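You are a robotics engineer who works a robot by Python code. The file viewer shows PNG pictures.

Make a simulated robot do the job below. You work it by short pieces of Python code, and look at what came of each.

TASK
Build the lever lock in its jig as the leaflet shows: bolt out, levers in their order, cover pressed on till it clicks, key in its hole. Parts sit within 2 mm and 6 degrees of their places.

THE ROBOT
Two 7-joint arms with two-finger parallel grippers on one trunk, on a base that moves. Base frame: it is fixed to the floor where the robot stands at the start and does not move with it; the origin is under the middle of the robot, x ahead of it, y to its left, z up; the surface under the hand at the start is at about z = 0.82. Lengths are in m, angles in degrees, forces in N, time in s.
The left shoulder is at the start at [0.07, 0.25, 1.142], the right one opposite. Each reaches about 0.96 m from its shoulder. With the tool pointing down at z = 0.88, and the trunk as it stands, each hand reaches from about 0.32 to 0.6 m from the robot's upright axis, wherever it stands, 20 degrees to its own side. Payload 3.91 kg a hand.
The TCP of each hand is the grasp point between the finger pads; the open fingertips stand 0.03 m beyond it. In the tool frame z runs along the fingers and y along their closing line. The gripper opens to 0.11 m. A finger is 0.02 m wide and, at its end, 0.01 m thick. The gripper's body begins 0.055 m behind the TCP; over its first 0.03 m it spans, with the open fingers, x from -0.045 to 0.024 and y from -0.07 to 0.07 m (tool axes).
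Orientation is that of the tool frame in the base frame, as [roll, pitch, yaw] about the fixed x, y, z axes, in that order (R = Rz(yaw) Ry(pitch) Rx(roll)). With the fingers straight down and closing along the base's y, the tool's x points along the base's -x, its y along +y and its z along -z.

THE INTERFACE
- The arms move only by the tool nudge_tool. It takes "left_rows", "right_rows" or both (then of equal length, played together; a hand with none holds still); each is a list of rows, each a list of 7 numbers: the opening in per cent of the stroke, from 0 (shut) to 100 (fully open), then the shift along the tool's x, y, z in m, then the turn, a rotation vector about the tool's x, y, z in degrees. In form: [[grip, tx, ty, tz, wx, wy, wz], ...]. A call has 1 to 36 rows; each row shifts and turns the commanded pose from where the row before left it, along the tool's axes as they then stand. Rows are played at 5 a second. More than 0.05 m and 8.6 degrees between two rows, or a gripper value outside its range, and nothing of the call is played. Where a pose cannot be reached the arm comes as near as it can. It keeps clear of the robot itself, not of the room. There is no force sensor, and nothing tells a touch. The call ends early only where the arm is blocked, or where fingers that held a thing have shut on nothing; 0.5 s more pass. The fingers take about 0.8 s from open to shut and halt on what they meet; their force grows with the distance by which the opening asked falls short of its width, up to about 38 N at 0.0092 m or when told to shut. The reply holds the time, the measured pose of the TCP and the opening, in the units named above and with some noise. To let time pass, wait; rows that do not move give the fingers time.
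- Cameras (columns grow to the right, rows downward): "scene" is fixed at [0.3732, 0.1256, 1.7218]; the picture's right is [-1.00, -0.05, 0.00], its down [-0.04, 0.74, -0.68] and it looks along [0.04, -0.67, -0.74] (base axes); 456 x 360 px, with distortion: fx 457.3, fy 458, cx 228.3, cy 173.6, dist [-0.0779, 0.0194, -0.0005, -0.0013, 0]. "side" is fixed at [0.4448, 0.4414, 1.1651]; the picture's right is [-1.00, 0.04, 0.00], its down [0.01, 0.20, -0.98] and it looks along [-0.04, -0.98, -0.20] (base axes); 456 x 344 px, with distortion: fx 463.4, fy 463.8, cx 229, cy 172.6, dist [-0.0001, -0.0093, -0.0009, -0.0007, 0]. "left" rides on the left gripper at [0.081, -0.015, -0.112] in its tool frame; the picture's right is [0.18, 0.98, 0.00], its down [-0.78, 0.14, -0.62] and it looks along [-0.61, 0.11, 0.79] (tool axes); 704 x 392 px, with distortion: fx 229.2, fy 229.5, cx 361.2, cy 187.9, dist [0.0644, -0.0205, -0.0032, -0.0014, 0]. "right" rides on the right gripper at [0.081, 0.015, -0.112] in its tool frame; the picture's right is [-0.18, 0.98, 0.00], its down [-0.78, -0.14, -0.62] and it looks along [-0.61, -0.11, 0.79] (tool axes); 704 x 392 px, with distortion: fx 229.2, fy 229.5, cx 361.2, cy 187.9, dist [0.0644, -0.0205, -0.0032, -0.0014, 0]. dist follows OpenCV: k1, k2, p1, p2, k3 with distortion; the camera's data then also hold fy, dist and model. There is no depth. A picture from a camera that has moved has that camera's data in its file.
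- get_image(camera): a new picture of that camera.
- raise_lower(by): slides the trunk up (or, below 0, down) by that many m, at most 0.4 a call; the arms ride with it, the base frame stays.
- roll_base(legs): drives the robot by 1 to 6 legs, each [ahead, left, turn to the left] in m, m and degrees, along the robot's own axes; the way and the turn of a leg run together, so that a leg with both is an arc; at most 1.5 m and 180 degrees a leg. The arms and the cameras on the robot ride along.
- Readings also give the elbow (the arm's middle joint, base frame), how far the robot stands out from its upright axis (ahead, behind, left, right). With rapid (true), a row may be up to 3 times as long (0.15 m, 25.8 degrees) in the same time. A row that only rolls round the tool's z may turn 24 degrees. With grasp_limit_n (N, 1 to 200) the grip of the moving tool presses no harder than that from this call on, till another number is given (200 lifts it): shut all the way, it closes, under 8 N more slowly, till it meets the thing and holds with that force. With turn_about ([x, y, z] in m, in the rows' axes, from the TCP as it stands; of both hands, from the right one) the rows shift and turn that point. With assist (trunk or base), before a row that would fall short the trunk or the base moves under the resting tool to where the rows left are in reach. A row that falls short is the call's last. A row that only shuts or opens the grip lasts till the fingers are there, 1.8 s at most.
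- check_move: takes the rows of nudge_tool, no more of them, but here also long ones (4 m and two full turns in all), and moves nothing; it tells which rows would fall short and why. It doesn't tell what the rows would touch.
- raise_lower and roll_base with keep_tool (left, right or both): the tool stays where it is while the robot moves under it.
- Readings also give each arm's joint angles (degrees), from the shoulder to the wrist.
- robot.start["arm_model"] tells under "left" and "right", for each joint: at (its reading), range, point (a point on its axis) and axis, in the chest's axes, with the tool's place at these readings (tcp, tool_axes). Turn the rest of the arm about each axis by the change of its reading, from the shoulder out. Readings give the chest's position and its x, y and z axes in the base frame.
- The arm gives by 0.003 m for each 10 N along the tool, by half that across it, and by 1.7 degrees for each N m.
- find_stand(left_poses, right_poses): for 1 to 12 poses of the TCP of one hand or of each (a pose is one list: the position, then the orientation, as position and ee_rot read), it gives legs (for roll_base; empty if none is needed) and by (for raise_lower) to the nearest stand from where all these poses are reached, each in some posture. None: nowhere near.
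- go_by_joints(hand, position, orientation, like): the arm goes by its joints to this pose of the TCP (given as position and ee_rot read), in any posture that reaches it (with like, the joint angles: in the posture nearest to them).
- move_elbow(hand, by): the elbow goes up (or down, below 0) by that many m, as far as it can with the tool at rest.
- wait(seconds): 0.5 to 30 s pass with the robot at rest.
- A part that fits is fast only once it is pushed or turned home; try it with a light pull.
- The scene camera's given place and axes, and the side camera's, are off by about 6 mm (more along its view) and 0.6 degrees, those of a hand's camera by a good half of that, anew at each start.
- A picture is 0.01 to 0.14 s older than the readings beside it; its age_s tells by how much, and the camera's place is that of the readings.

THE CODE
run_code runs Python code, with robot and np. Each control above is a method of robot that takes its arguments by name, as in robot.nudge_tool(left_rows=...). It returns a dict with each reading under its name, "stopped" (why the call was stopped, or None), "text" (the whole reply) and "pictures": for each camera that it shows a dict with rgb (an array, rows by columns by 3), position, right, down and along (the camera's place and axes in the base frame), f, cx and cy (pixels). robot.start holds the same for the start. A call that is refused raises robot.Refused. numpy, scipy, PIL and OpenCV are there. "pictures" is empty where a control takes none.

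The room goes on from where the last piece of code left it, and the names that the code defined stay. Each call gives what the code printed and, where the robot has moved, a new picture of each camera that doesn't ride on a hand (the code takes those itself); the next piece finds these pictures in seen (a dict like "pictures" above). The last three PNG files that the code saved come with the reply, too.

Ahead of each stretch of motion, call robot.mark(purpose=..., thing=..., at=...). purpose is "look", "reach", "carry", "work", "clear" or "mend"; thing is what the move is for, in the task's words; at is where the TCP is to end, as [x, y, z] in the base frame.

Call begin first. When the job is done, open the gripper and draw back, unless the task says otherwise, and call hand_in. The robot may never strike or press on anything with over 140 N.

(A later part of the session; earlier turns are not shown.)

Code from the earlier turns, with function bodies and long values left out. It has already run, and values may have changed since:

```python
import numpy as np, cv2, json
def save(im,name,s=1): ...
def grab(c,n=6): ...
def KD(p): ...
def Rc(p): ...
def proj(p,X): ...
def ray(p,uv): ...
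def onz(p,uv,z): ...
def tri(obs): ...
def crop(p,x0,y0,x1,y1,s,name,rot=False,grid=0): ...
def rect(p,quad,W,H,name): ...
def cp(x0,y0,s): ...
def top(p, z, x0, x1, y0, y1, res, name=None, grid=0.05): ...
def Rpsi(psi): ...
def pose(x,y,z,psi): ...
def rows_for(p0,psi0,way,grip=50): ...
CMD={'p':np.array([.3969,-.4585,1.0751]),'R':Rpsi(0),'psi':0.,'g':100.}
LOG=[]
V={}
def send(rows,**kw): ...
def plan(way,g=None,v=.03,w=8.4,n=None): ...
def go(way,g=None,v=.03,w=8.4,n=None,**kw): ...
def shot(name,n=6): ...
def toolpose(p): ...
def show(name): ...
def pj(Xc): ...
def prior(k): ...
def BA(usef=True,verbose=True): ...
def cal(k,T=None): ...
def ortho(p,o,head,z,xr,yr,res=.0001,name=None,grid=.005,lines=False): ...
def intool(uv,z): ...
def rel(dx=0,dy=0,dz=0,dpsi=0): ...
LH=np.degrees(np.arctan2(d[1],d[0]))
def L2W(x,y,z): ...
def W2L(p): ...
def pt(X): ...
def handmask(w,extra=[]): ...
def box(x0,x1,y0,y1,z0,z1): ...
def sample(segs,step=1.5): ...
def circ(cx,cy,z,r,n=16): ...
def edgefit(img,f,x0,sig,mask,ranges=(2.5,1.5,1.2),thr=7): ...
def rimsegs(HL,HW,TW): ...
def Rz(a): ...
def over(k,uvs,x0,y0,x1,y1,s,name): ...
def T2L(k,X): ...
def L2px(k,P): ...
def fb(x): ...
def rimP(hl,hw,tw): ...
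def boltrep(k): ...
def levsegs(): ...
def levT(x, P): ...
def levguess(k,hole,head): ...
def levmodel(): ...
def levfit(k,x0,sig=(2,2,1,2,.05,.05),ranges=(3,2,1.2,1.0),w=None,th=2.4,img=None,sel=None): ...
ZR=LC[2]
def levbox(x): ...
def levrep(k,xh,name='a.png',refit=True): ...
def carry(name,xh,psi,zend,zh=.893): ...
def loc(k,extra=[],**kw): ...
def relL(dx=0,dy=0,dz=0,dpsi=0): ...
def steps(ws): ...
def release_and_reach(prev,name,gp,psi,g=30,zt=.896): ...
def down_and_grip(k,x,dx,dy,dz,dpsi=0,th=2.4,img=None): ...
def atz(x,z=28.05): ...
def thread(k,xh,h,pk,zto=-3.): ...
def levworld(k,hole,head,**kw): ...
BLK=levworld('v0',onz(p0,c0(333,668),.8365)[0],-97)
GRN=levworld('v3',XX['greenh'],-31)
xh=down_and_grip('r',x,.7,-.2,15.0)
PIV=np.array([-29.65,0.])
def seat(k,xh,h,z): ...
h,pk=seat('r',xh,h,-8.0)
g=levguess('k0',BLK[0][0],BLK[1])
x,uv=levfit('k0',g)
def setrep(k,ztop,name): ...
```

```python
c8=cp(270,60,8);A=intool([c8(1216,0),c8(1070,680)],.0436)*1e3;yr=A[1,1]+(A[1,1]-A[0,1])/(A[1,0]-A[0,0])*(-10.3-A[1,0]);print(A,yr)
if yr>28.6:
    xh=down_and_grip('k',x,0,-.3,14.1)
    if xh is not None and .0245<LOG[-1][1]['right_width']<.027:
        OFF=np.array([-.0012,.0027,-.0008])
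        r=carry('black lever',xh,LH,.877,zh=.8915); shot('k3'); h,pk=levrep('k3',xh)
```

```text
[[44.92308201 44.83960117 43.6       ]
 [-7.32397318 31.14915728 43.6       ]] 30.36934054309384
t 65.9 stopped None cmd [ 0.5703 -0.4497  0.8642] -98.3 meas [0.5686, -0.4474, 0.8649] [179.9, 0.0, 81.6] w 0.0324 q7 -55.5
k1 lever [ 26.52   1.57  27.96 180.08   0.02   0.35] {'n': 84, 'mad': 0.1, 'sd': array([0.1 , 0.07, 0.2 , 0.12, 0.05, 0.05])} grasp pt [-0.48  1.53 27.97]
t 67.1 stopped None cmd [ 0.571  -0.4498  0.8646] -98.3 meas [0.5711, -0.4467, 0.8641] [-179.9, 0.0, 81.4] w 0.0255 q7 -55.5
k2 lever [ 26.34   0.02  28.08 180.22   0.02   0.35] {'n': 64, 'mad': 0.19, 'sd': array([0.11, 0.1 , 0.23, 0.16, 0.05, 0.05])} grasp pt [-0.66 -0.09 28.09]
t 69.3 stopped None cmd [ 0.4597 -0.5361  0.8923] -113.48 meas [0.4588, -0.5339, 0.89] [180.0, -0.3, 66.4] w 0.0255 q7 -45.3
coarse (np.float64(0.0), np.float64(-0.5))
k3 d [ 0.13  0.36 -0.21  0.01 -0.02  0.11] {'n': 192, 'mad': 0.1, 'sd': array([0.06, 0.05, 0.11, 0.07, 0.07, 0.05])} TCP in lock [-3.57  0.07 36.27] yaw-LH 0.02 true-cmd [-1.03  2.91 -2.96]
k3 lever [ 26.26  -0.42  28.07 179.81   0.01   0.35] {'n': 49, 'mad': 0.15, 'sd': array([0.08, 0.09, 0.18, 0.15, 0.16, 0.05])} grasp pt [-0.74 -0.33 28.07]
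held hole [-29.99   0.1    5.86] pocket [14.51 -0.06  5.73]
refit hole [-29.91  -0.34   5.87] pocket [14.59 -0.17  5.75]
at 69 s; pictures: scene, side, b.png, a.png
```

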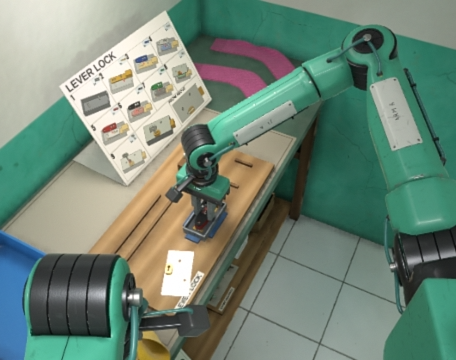

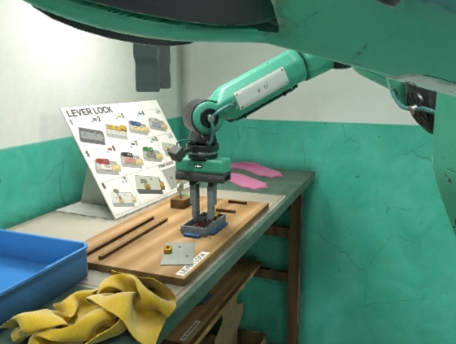

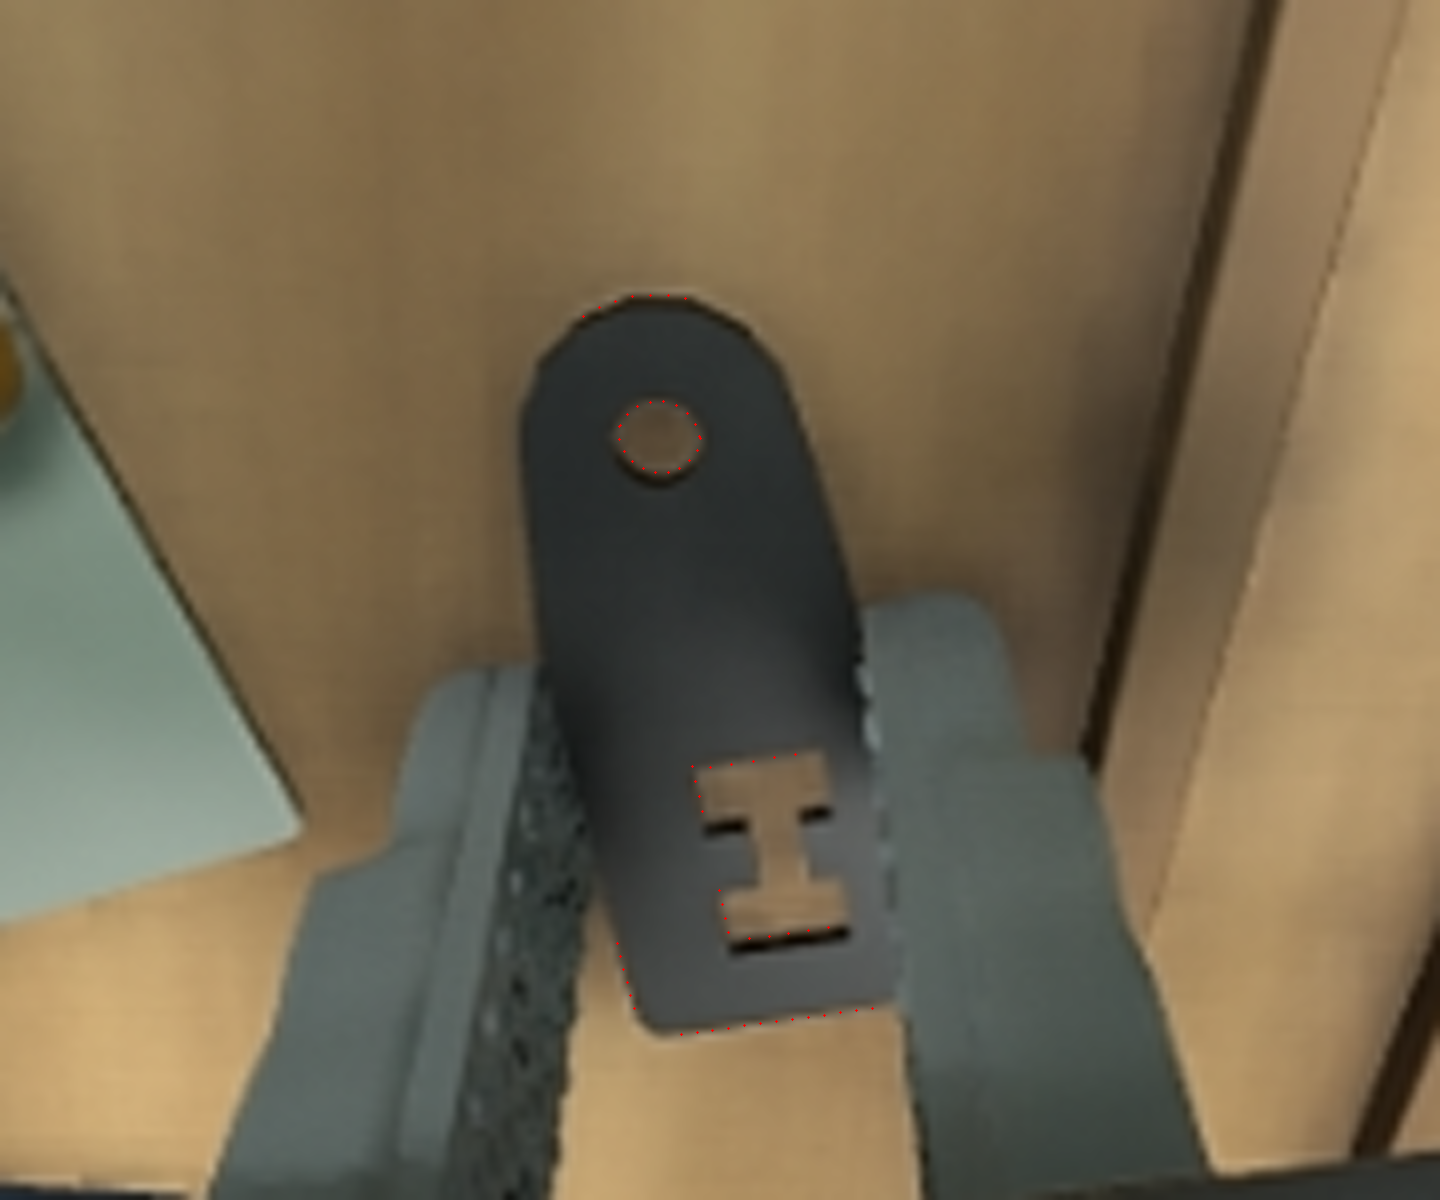

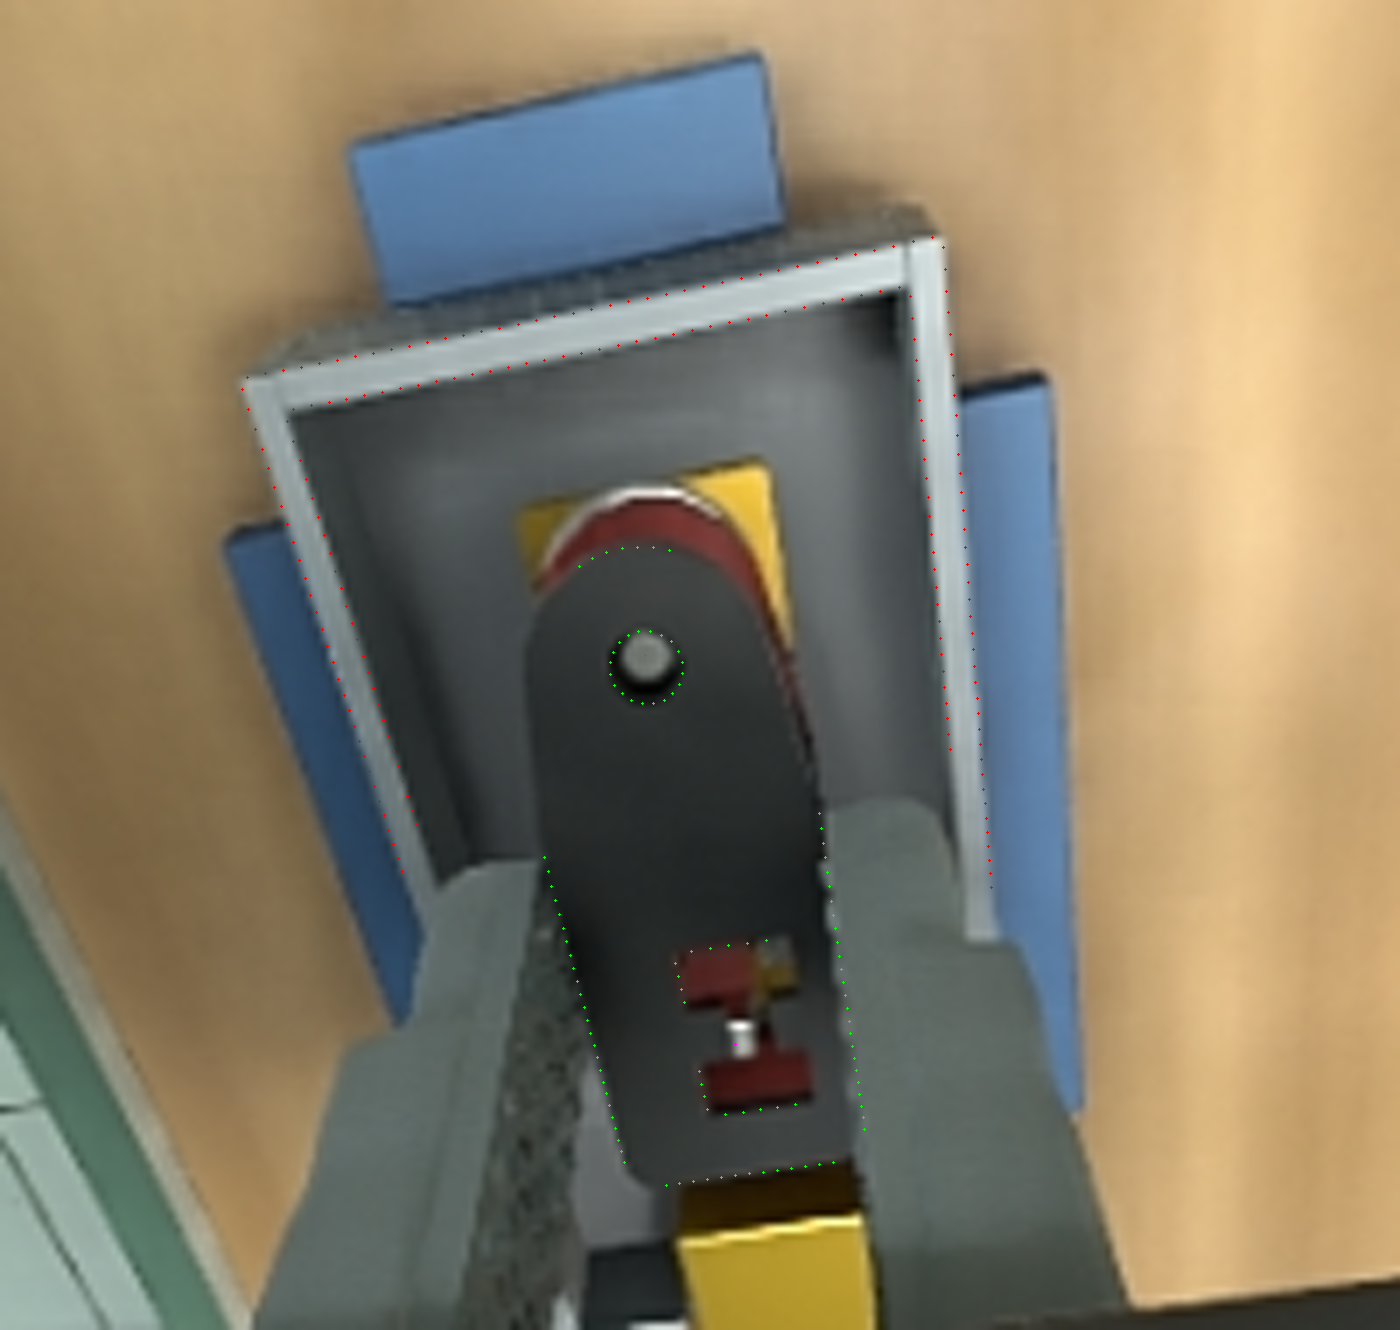

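```python
xh[1]=-.12;xh[3]=180.05
go([relL(.2,0,-4.5)],n=3);shot('k4');h,pk=levrep('k4',xh,'a.png');e=PIV-h[:2]
if np.linalg.norm(e)<.8:
    go([relL(*(e*.6),-2),relL(*(e*.6),-5.9-h[2])],n=3);shot('k6');h,pk=levrep('k6',xh,'b.png')
```

```text
t 70.2 stopped None cmd [ 0.4596 -0.5362  0.8878] -113.48 meas [0.4588, -0.5325, 0.8871] [179.9, -0.4, 66.4] w 0.0255 q7 -45.4
coarse (np.float64(-0.5), np.float64(-1.0))
k4 d [ 0.03  0.3  -0.12  0.02 -0.01  0.03] {'n': 194, 'mad': 0.1, 'sd': array([0.05, 0.05, 0.11, 0.07, 0.07, 0.05])} TCP in lock [-3.1  -0.14 33.4 ] yaw-LH 0.01 true-cmd [-1.33  2.75 -1.33]
k4 lever [ 26.17  -0.58  27.97 179.49  -0.32   0.34] {'n': 50, 'mad': 0.23, 'sd': array([0.1 , 0.11, 0.23, 0.17, 0.26, 0.05])} grasp pt [-0.83 -0.34 27.82]
held hole [-29.58  -0.24   3.04] pocket [14.92 -0.27  2.83]
refit hole [-29.39  -0.71   3.14] pocket [15.11 -0.3   3.2 ]
t 71.1 stopped None cmd [ 0.4597 -0.5363  0.8789] -113.48 meas [0.4578, -0.5328, 0.8788] [180.0, -0.4, 66.5] w 0.0255 q7 -45.4
coarse (np.float64(0.5), np.float64(-1.0))
k6 d [ 0.03  0.42 -0.59  0.02 -0.02  0.1 ] {'n': 190, 'mad': 0.09, 'sd': array([0.05, 0.04, 0.1 , 0.07, 0.07, 0.05])} TCP in lock [-3.1   0.56 24.78] yaw-LH 0.13 true-cmd [-0.84  2.49 -1.01]
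k6 lever [ 26.76  -0.06  27.88 180.04  -0.33   0.35] {'n': 47, 'mad': 0.19, 'sd': array([0.14, 0.1 , 0.36, 0.16, 0.27, 0.05])} grasp pt [-0.24 -0.08 27.72]
held hole [-29.58   0.37  -5.58] pocket [14.92  0.43 -5.8 ]
refit hole [-29.98   0.43  -5.38] pocket [14.52  0.49 -5.32]
at 71 s; pictures: scene, side, a.png, b.png
```

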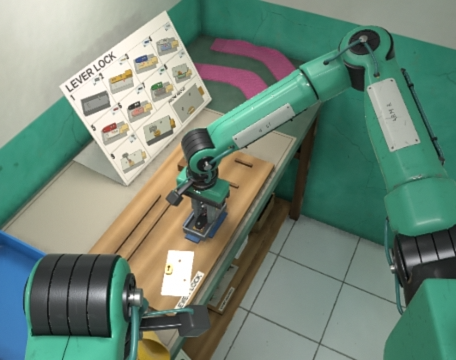

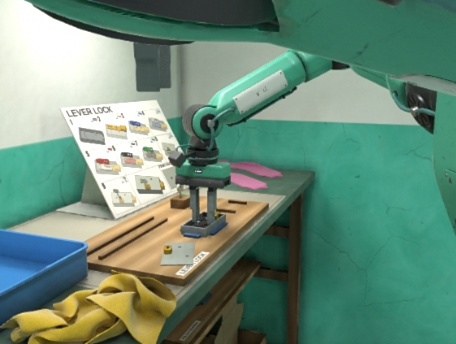

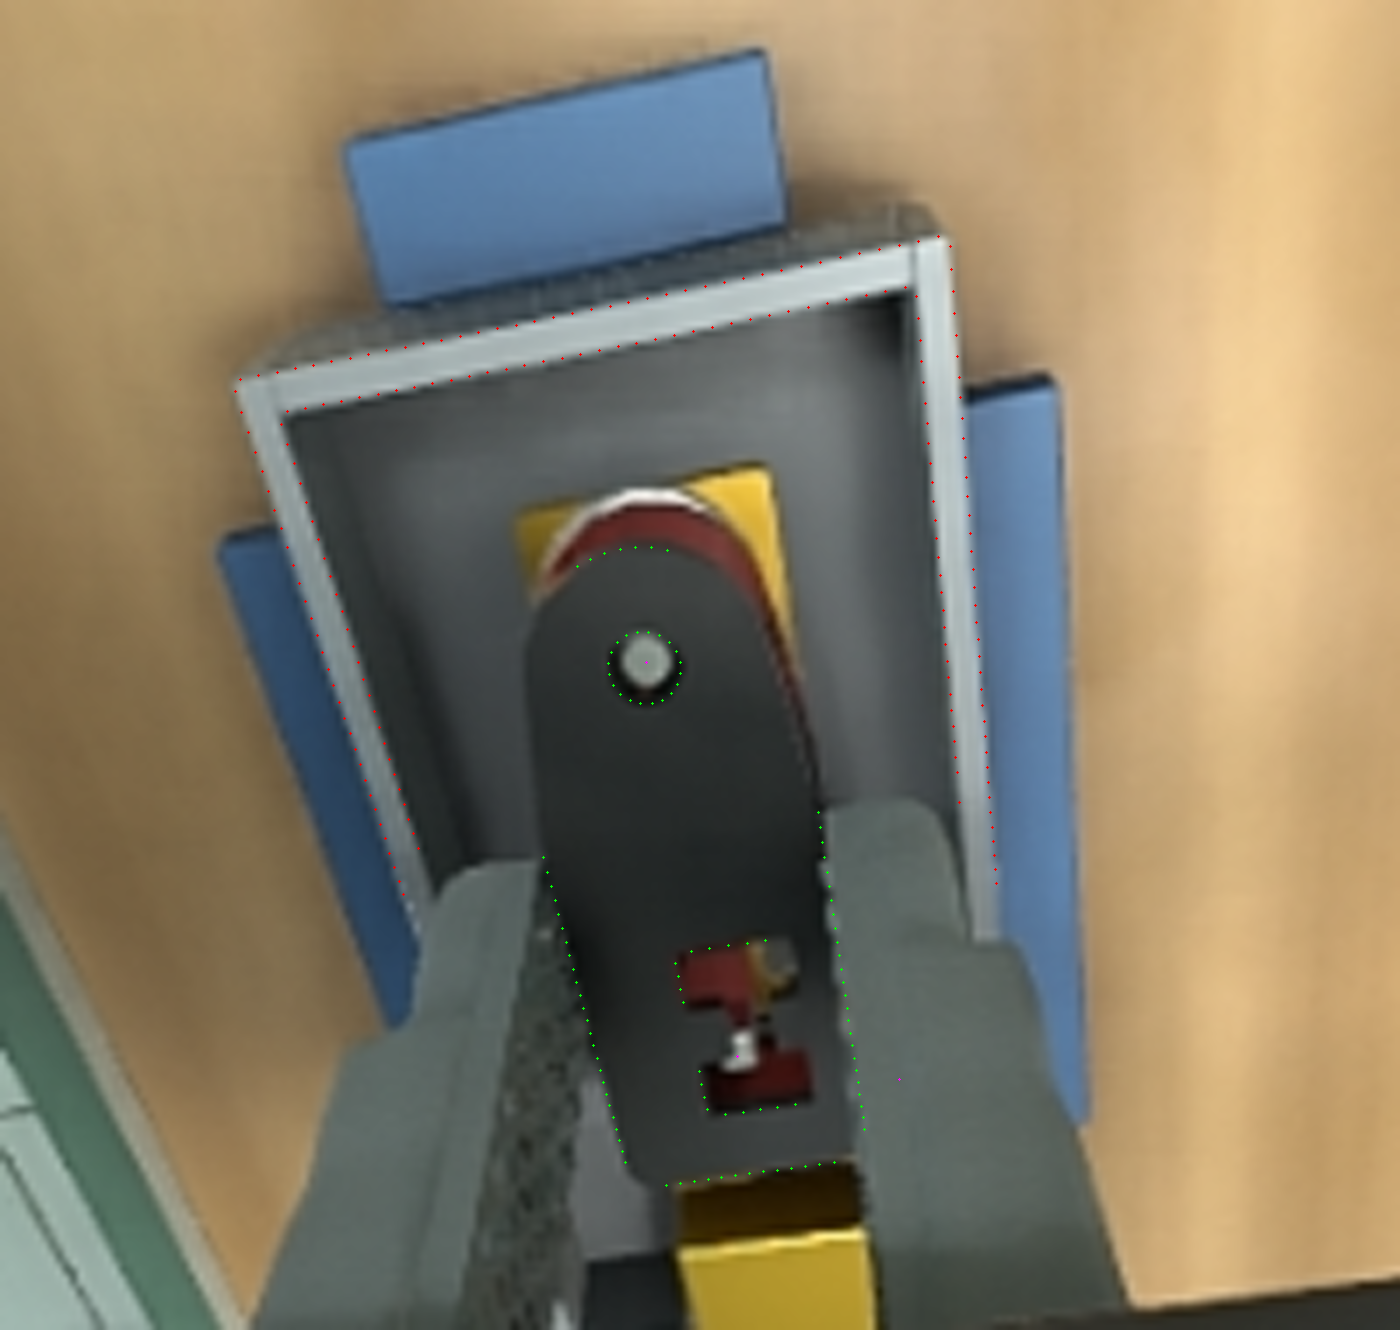

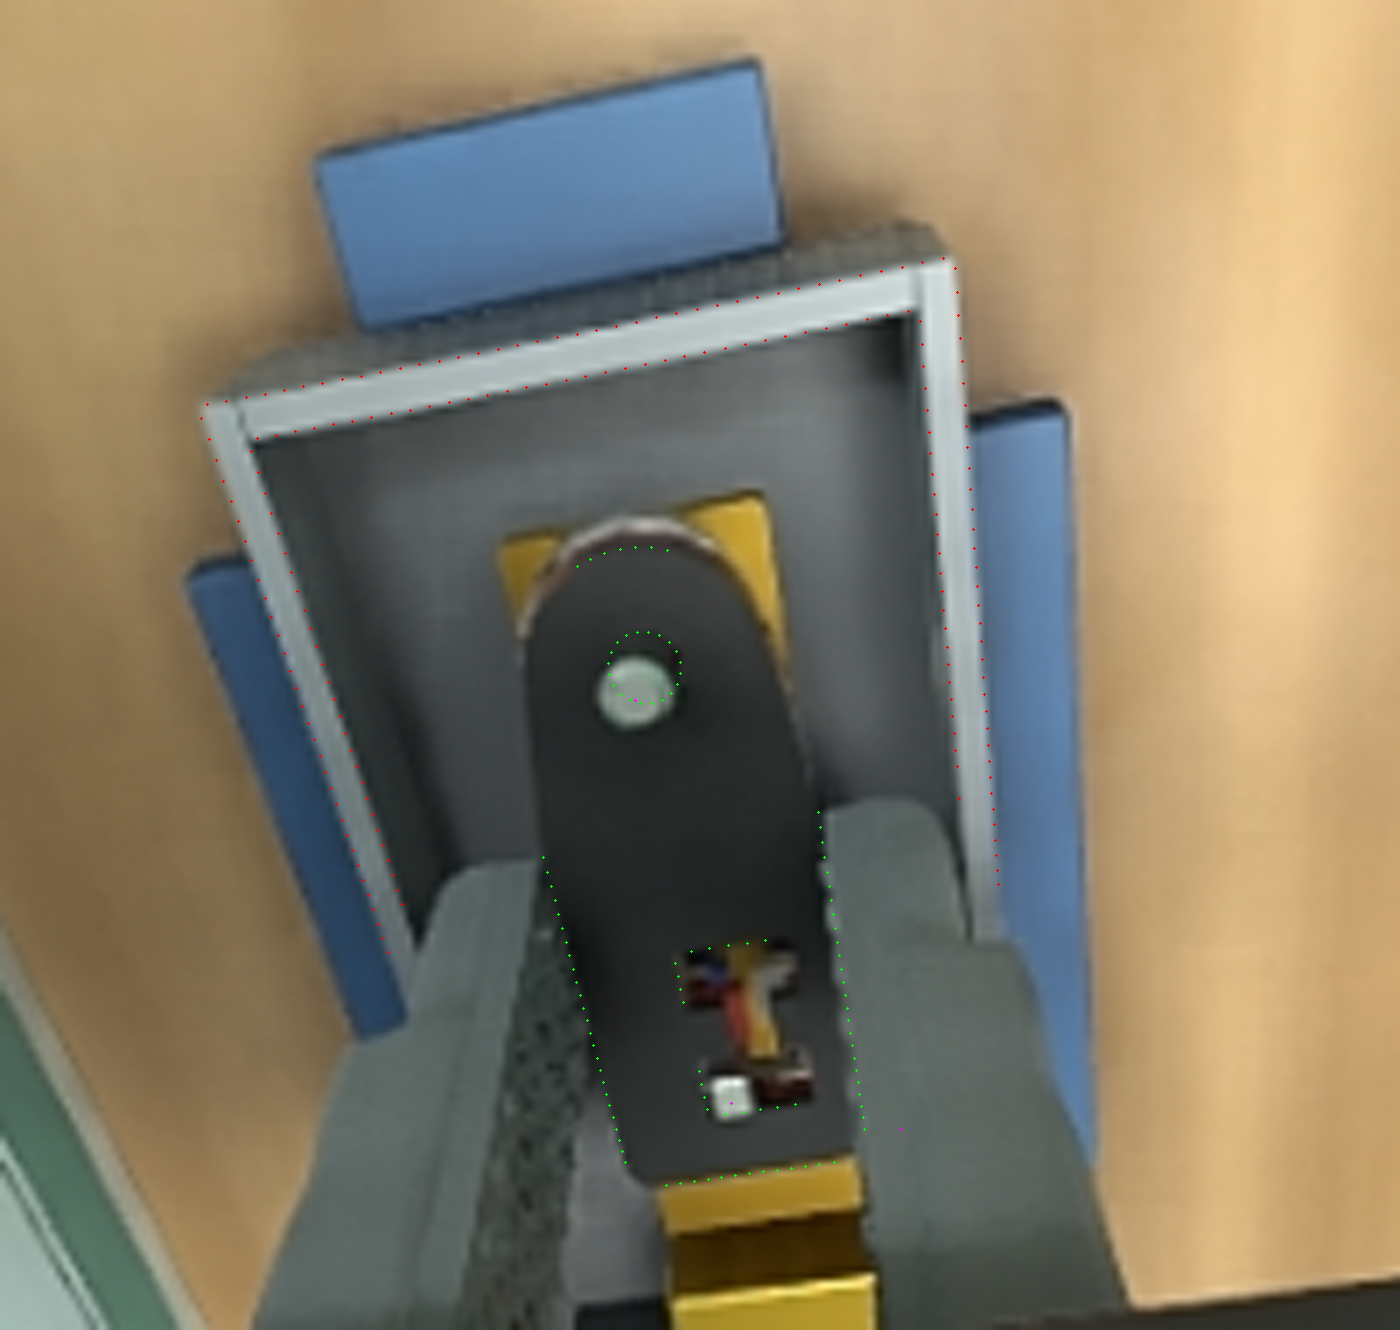

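```python
def release(prev):
    p=CMD['p'].copy();p0=CMD['psi']
    robot.mark(purpose='clear',thing=prev,at=[round(p[0]+OFF[0],4),round(p[1]+OFF[1],4),.896])
    CMD['g']=27.;send([[27,0,0,0,0,0,0]]+steps([(p[0],p[1],p[2]+.006,p0),(p[0],p[1],.896,p0)]));shot(prev[:3]+'_set',3)
release('black lever');setrep('bla_set',-3.7,'b.png')
OFF=np.array([-.001,.0028,-.0003])
robot.mark(purpose='reach',thing='green lever',at=[.5061,-.8029,.8645])
t=np.array([.5061,-.8029,.879])-OFF
r=go([(.455,-.60,.925,-98),(.455,-.71,.94,-68),(.485,-.785,.925,-42),(t[0],t[1],.897,-33),(*t,-33)],g=33,v=.028);shot('g0')
g=levguess('g0',GRN[0][0],GRN[1]);print(g.round(2));x,uv=levfit('g0',g)
over('g0',[uv],270,60,450,210,7,'a.png');save(V['g0']['rgb'],'c.png',2);print(r['right_joint angles'])
```

```text
t 72.6 stopped None cmd [ 0.4597 -0.5363  0.896 ] -113.48 meas [0.4586, -0.5345, 0.8953] [179.9, 0.2, 66.5] w 0.0296 q7 -45.4
coarse (np.float64(0.0), np.float64(0.5))
bla_set d [ 0.07 -0.11 -0.1   0.03 -0.02  0.21] {'n': 211, 'mad': 0.1, 'sd': array([0.06, 0.05, 0.09, 0.06, 0.07, 0.05])} TCP in lock [-2.63  0.08 42.14] yaw-LH 0.18 true-cmd [-1.47  2.25 -0.79]
bla_set lever [  27.61    0.48   44.95 -179.46    0.18   -0.19] {'n': 71, 'mad': 0.15, 'sd': array([0.17, 0.09, 0.56, 0.17, 0.36, 0.05])} grasp pt [ 0.61  0.22 45.03]
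set [-30.07   0.61  -2.92] [14.43  0.33 -2.88]
t 76.4 stopped None cmd [ 0.5071 -0.8057  0.8793] -33.0 meas [0.5051, -0.8025, 0.8797] [-179.9, 0.1, 146.7] w 0.0354 q7 -171.9
[ 25.44   0.47  43.17 179.77   0.09   0.25]
g0 lever [ 24.72   0.12  44.31 179.88   0.11   0.25] {'n': 104, 'mad': 0.21, 'sd': array([0.19, 0.12, 0.31, 0.17, 0.05, 0.05])} grasp pt [-2.28  0.17 44.36]
[-65.0, 106.2, 38.9, 55.0, -68.5, 72.2, -171.9]
at 76 s; pictures: scene, side, b.png, a.png, c.png
```

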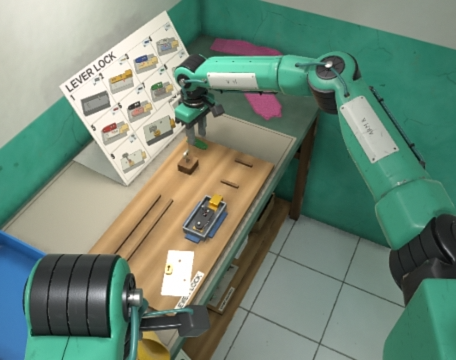

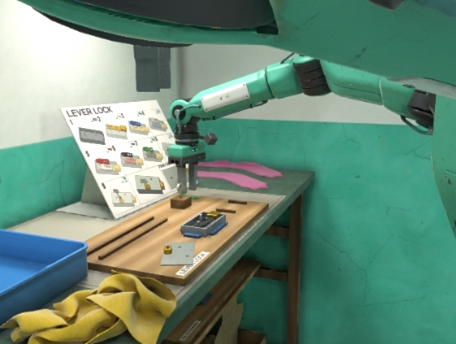

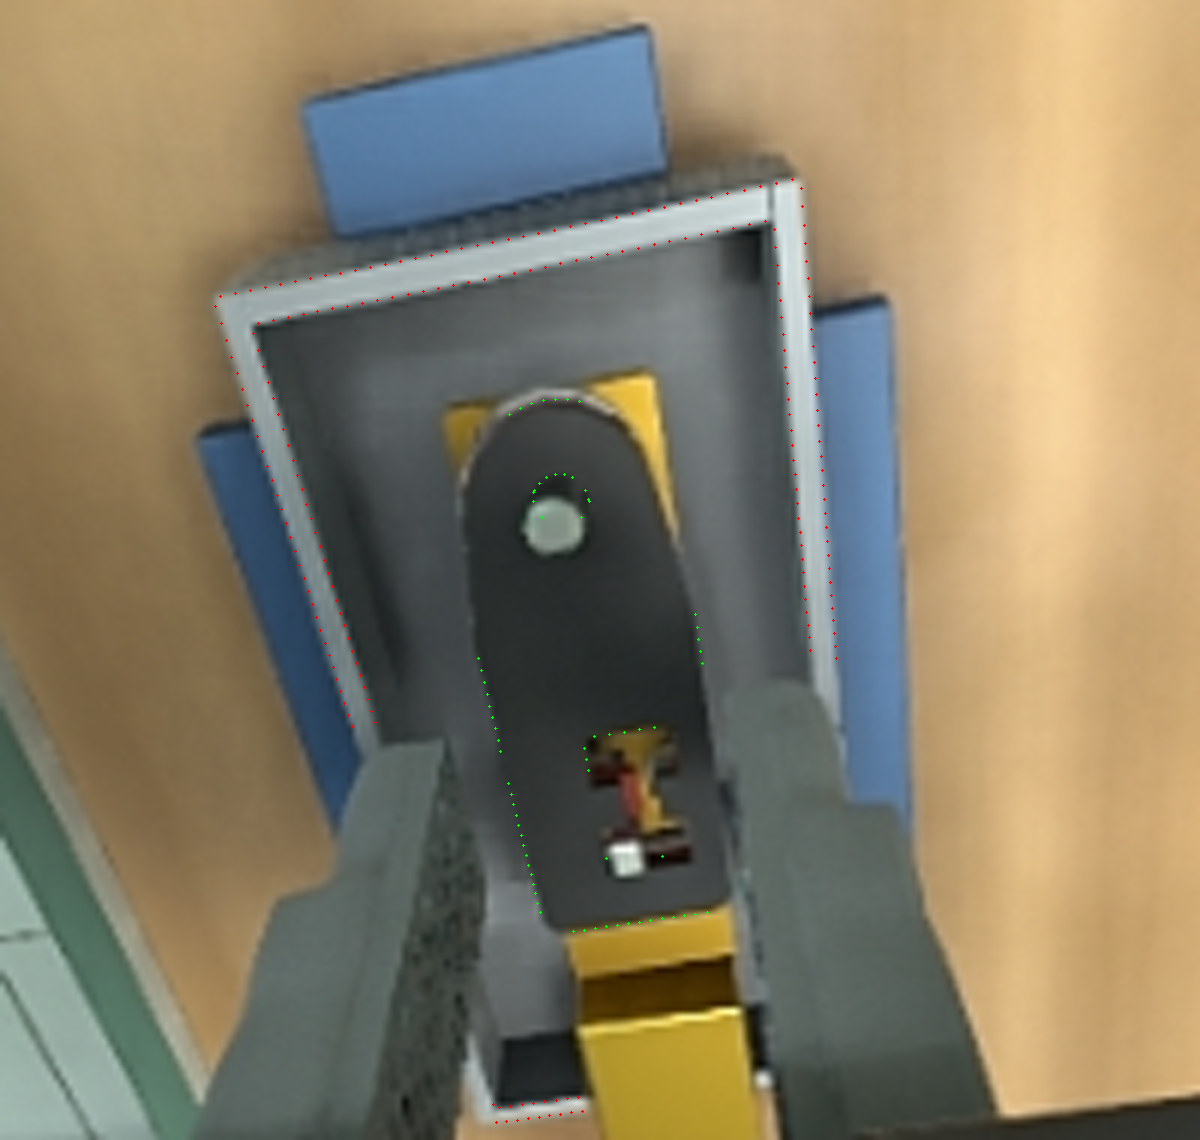

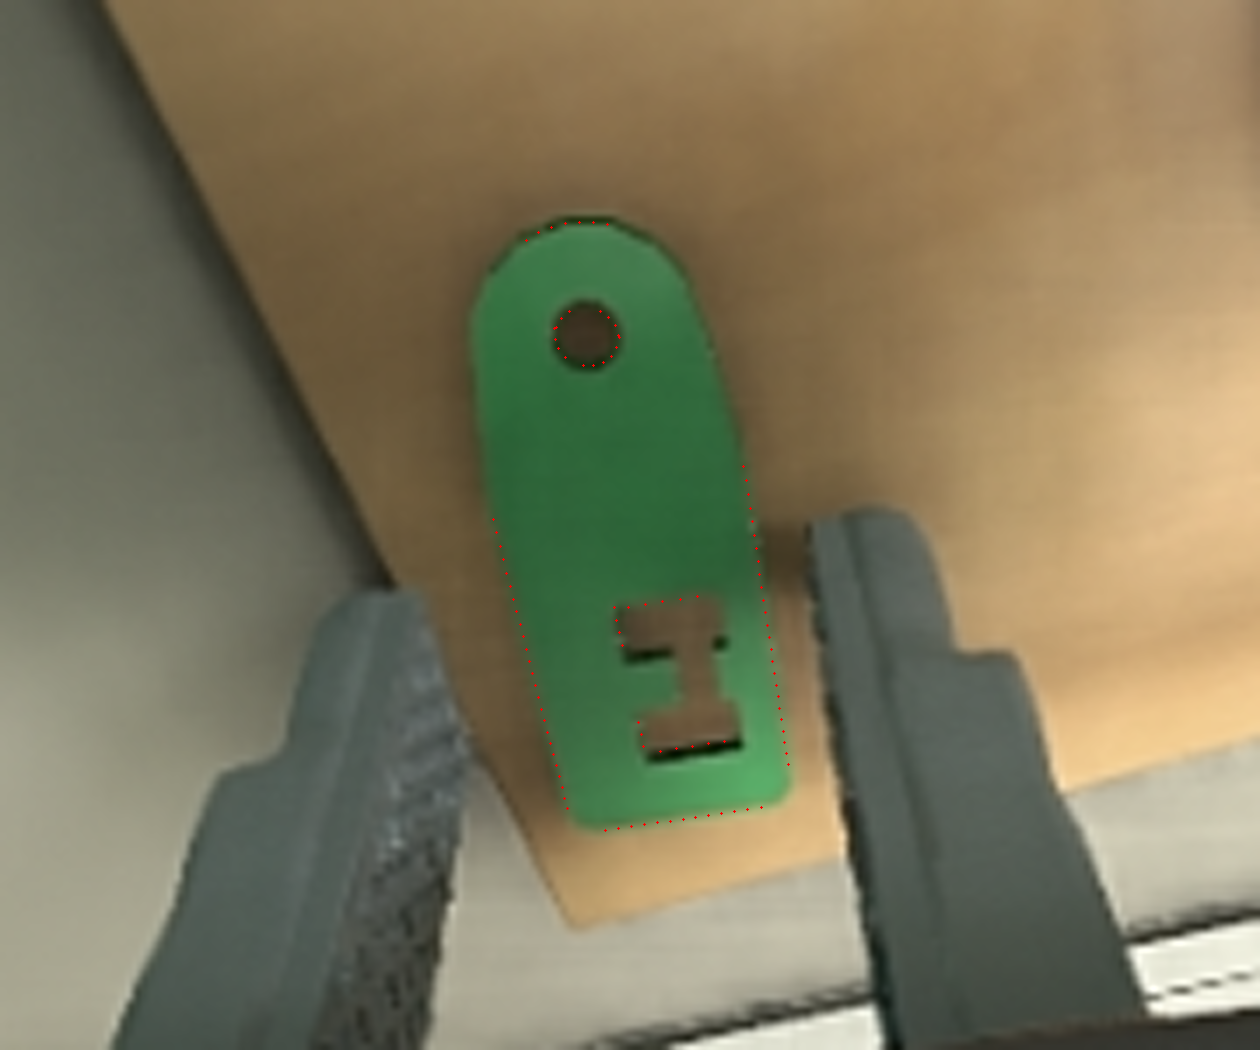

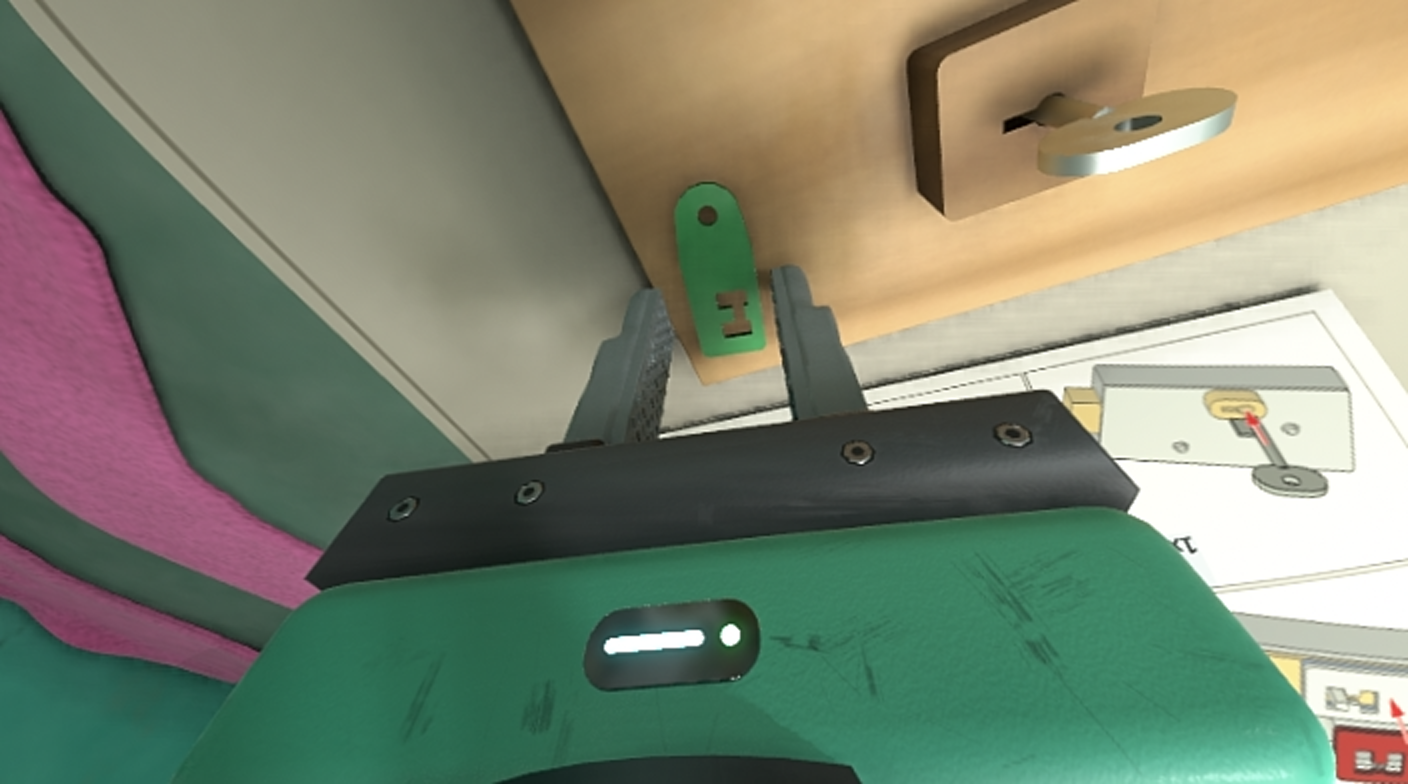

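```python
x,uv=levfit('g0',g,th=1.2)
c=robot.check_move(right_rows=[[float(v) for v in w] for w in plan([rel(-.5,0,6,-1),rel(-.5,0,16,-1)],n=4)]);print(c['text'])
if 'every row' in c['text']: xh=down_and_grip('g',x,-.5,0,15.9,dpsi=-1,th=1.2)
```

```text
g0 lever [ 25.15   0.29  43.58 180.     0.11   0.25] {'n': 107, 'mad': 0.19, 'sd': array([0.14, 0.09, 0.26, 0.14, 0.05, 0.05])} grasp pt [-1.85  0.29 43.63]
every row is in reach
t 77.6 stopped None cmd [ 0.5075 -0.806   0.8634] -34.0 meas [0.5042, -0.8026, 0.8662] [-179.7, 0.0, 145.9] w 0.0354 q7 -172.4
g1 lever [ 25.4    0.26  27.32 179.36   0.11   0.25] {'n': 105, 'mad': 0.16, 'sd': array([0.14, 0.07, 0.25, 0.12, 0.05, 0.05])} grasp pt [-1.6   0.56 27.37]
t 78.8 stopped None cmd [ 0.5078 -0.8055  0.8638] -34.0 meas [0.5047, -0.8025, 0.8661] [-179.9, -0.2, 145.5] w 0.0256 q7 -172.1
g2 lever [ 25.79  -0.15  26.82 179.79   0.12   0.25] {'n': 53, 'mad': 0.12, 'sd': array([0.14, 0.08, 0.26, 0.14, 0.05, 0.05])} grasp pt [-1.21 -0.05 26.87]
at 79 s; pictures: scene, side, b.png
```

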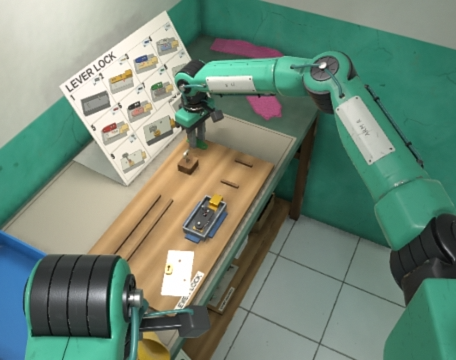

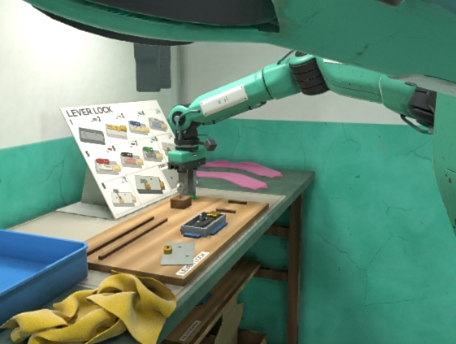

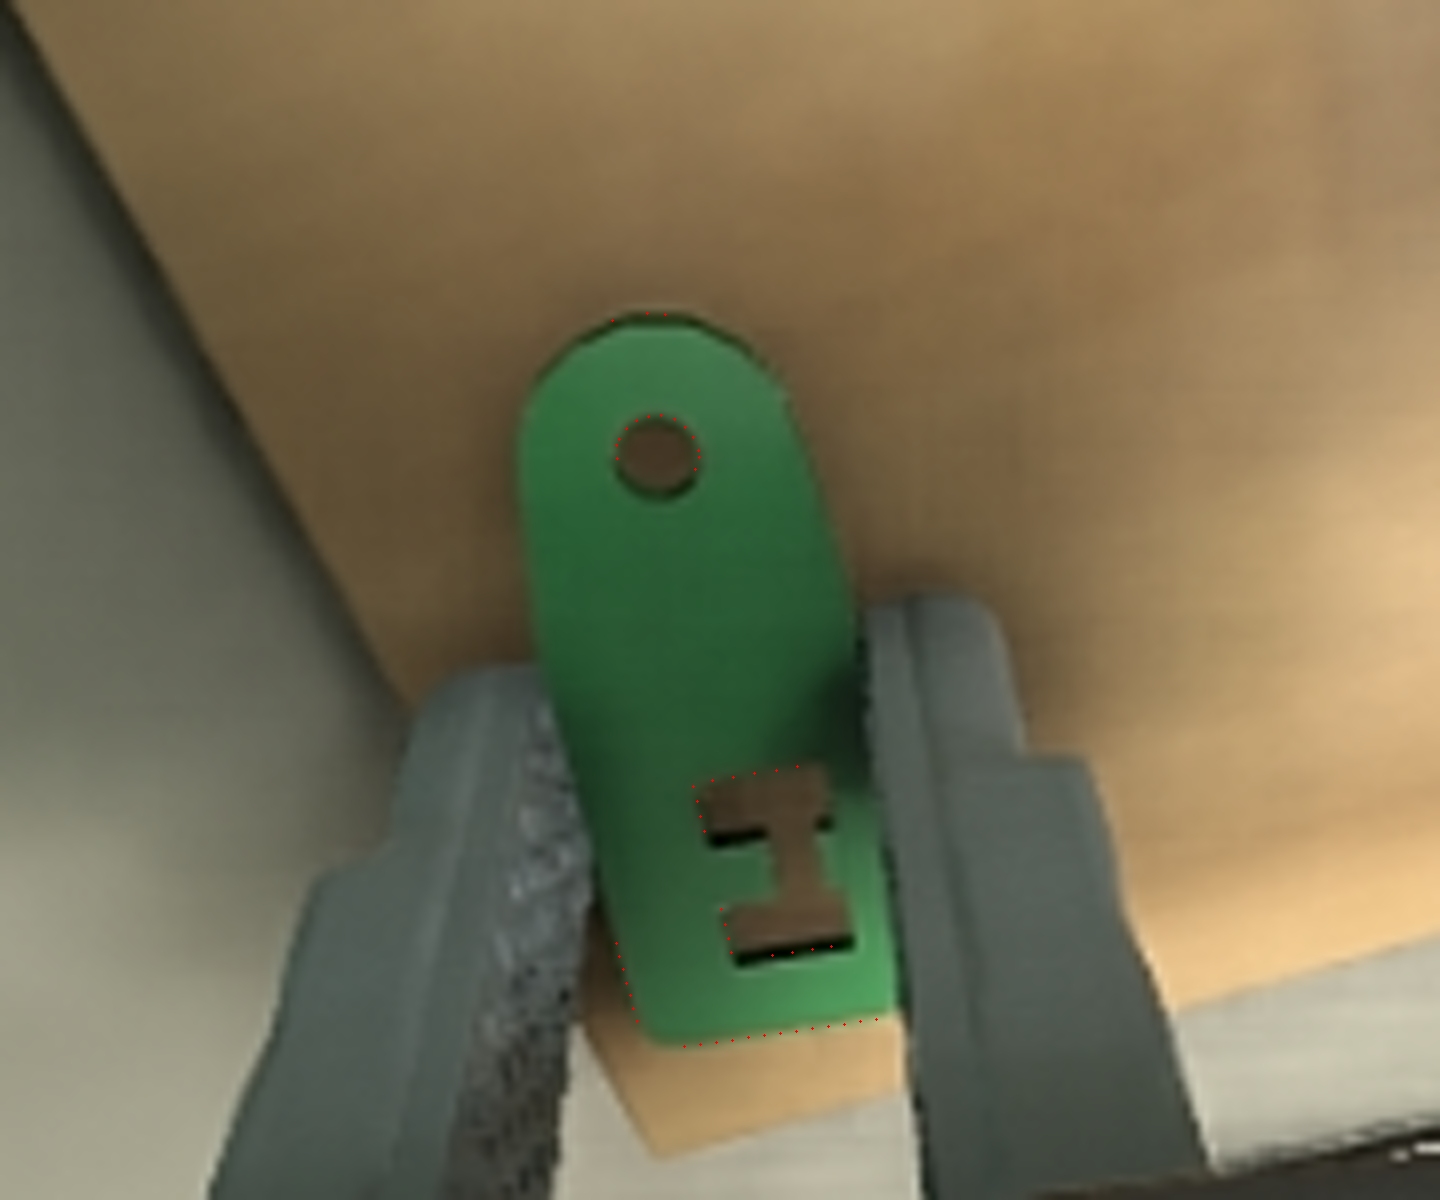

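```python
xh=atz(xh,27.8);OFF=np.array([-.0011,.0027,-.0009])
robot.mark(purpose='carry',thing='green lever',at=L2W(PIV[0]+xh[0],0,.880).round(4).tolist())
t=L2W(PIV[0]+xh[0],0,.893)-OFF;p=CMD['p']
rows=plan([(p[0]-.001,p[1]+.001,.885,-35),(.482,-.785,.925,-48),(.452,-.71,.935,-72),(.455,-.60,.92,-100),(t[0],t[1]-.006,.904,-112),(*t,LH)],v=.026)
print(robot.check_move(right_rows=[[float(v) for v in w] for w in rows])['text'])
r=send(rows);shot('g3');h,pk=levrep('g3',xh)
```

```text
every row is in reach
t 82.2 stopped None cmd [ 0.4599 -0.5352  0.8939] -113.48 meas [0.4577, -0.5328, 0.8924] [-180.0, 0.1, 66.2] w 0.0256 q7 -44.2
coarse (np.float64(0.0), np.float64(-0.5))
g3 d [ 0.2   0.2   0.15 -0.01  0.01  0.04] {'n': 205, 'mad': 0.1, 'sd': array([0.06, 0.05, 0.1 , 0.06, 0.07, 0.05])} TCP in lock [-3.26 -0.43 39.05] yaw-LH -0.14 true-cmd [-1.88  1.99 -1.78]
g3 lever [ 25.29  -0.36  27.77 179.55  -0.04   0.25] {'n': 59, 'mad': 0.11, 'sd': array([0.09, 0.08, 0.19, 0.13, 0.16, 0.05])} grasp pt [-1.71 -0.15 27.75]
held hole [-28.59  -0.63   8.77] pocket [15.91 -0.57  8.82]
refit hole [-28.45  -0.73   8.8 ] pocket [16.05 -0.49  8.98]
at 82 s; pictures: scene, side, a.png
```

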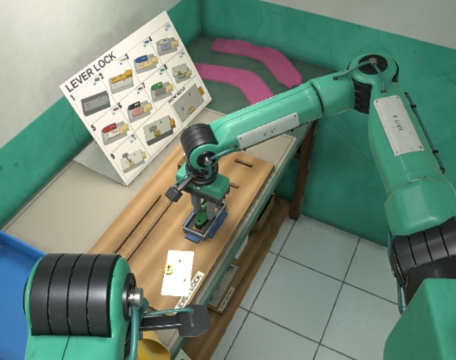

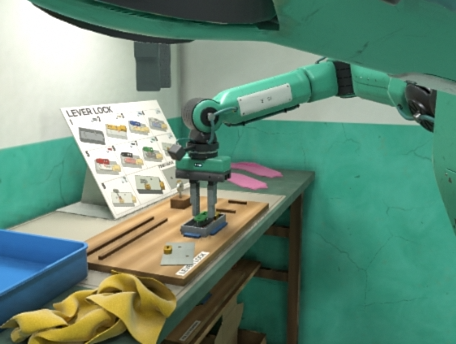

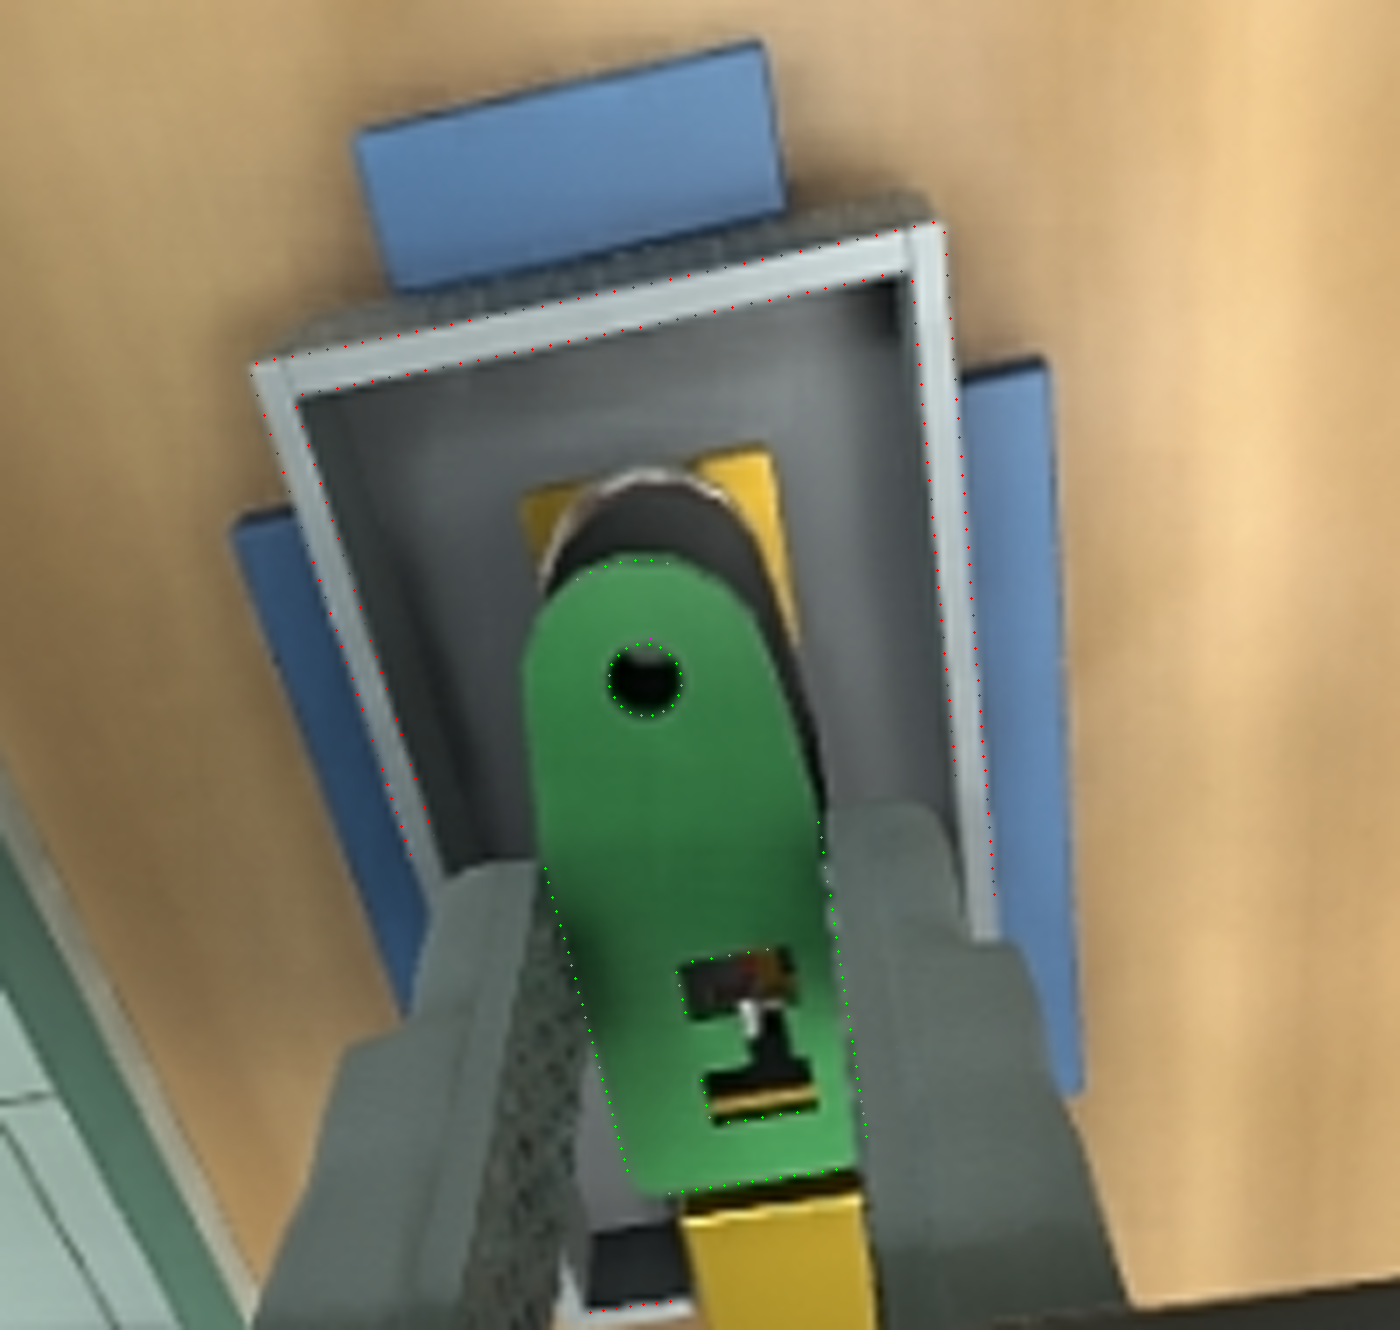

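```python
PIV=np.array([-29.7,-.2])
h,pk=thread('g',xh,h,pk,zto=-3.4)
```

```text
t 82.8 stopped None cmd [ 0.4607 -0.5344  0.8908] -113.48 meas [0.4595, -0.5312, 0.8914] [-179.9, 0.1, 66.3] w 0.0256 q7 -44.0
coarse (np.float64(0.0), np.float64(-1.0))
g4 d [-0.27  0.19 -0.69  0.01 -0.01  0.16] {'n': 191, 'mad': 0.1, 'sd': array([0.06, 0.05, 0.11, 0.07, 0.07, 0.05])} TCP in lock [-5.14  0.49 37.36] yaw-LH -0.07 true-cmd [-1.12  2.51 -0.4 ]
g4 lever [ 25.2   -0.36  27.78 179.63   0.08   0.25] {'n': 53, 'mad': 0.21, 'sd': array([0.1 , 0.12, 0.19, 0.18, 0.17, 0.05])} grasp pt [-1.8  -0.18 27.81]
held hole [-30.47   0.2    7.07] pocket [14.03  0.31  7.14]
refit hole [-30.24   0.11   7.09] pocket [14.26  0.34  7.19]
t 84.1 stopped None cmd [ 0.4602 -0.5348  0.8804] -113.48 meas [0.4582, -0.5322, 0.8812] [-180.0, 0.1, 66.2] w 0.0256 q7 -43.8
coarse (np.float64(0.0), np.float64(-0.5))
g5 d [ 0.43  0.32 -0.45  0.01 -0.01  0.16] {'n': 189, 'mad': 0.1, 'sd': array([0.05, 0.04, 0.1 , 0.07, 0.07, 0.05])} TCP in lock [-4.36 -0.17 27.26] yaw-LH -0.13 true-cmd [-1.46  2.52 -0.03]
g5 lever [ 25.49  -0.38  27.76 179.61  -0.17   0.25] {'n': 47, 'mad': 0.12, 'sd': array([0.1 , 0.12, 0.2 , 0.18, 0.18, 0.05])} grasp pt [-1.51 -0.2  27.68]
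held hole [-29.7   -0.33  -3.02] pocket [14.8  -0.27 -2.97]
refit hole [-29.75  -0.46  -2.98] pocket [14.75 -0.25 -2.7 ]
at 84 s; pictures: scene, side, a.png, b.png
```

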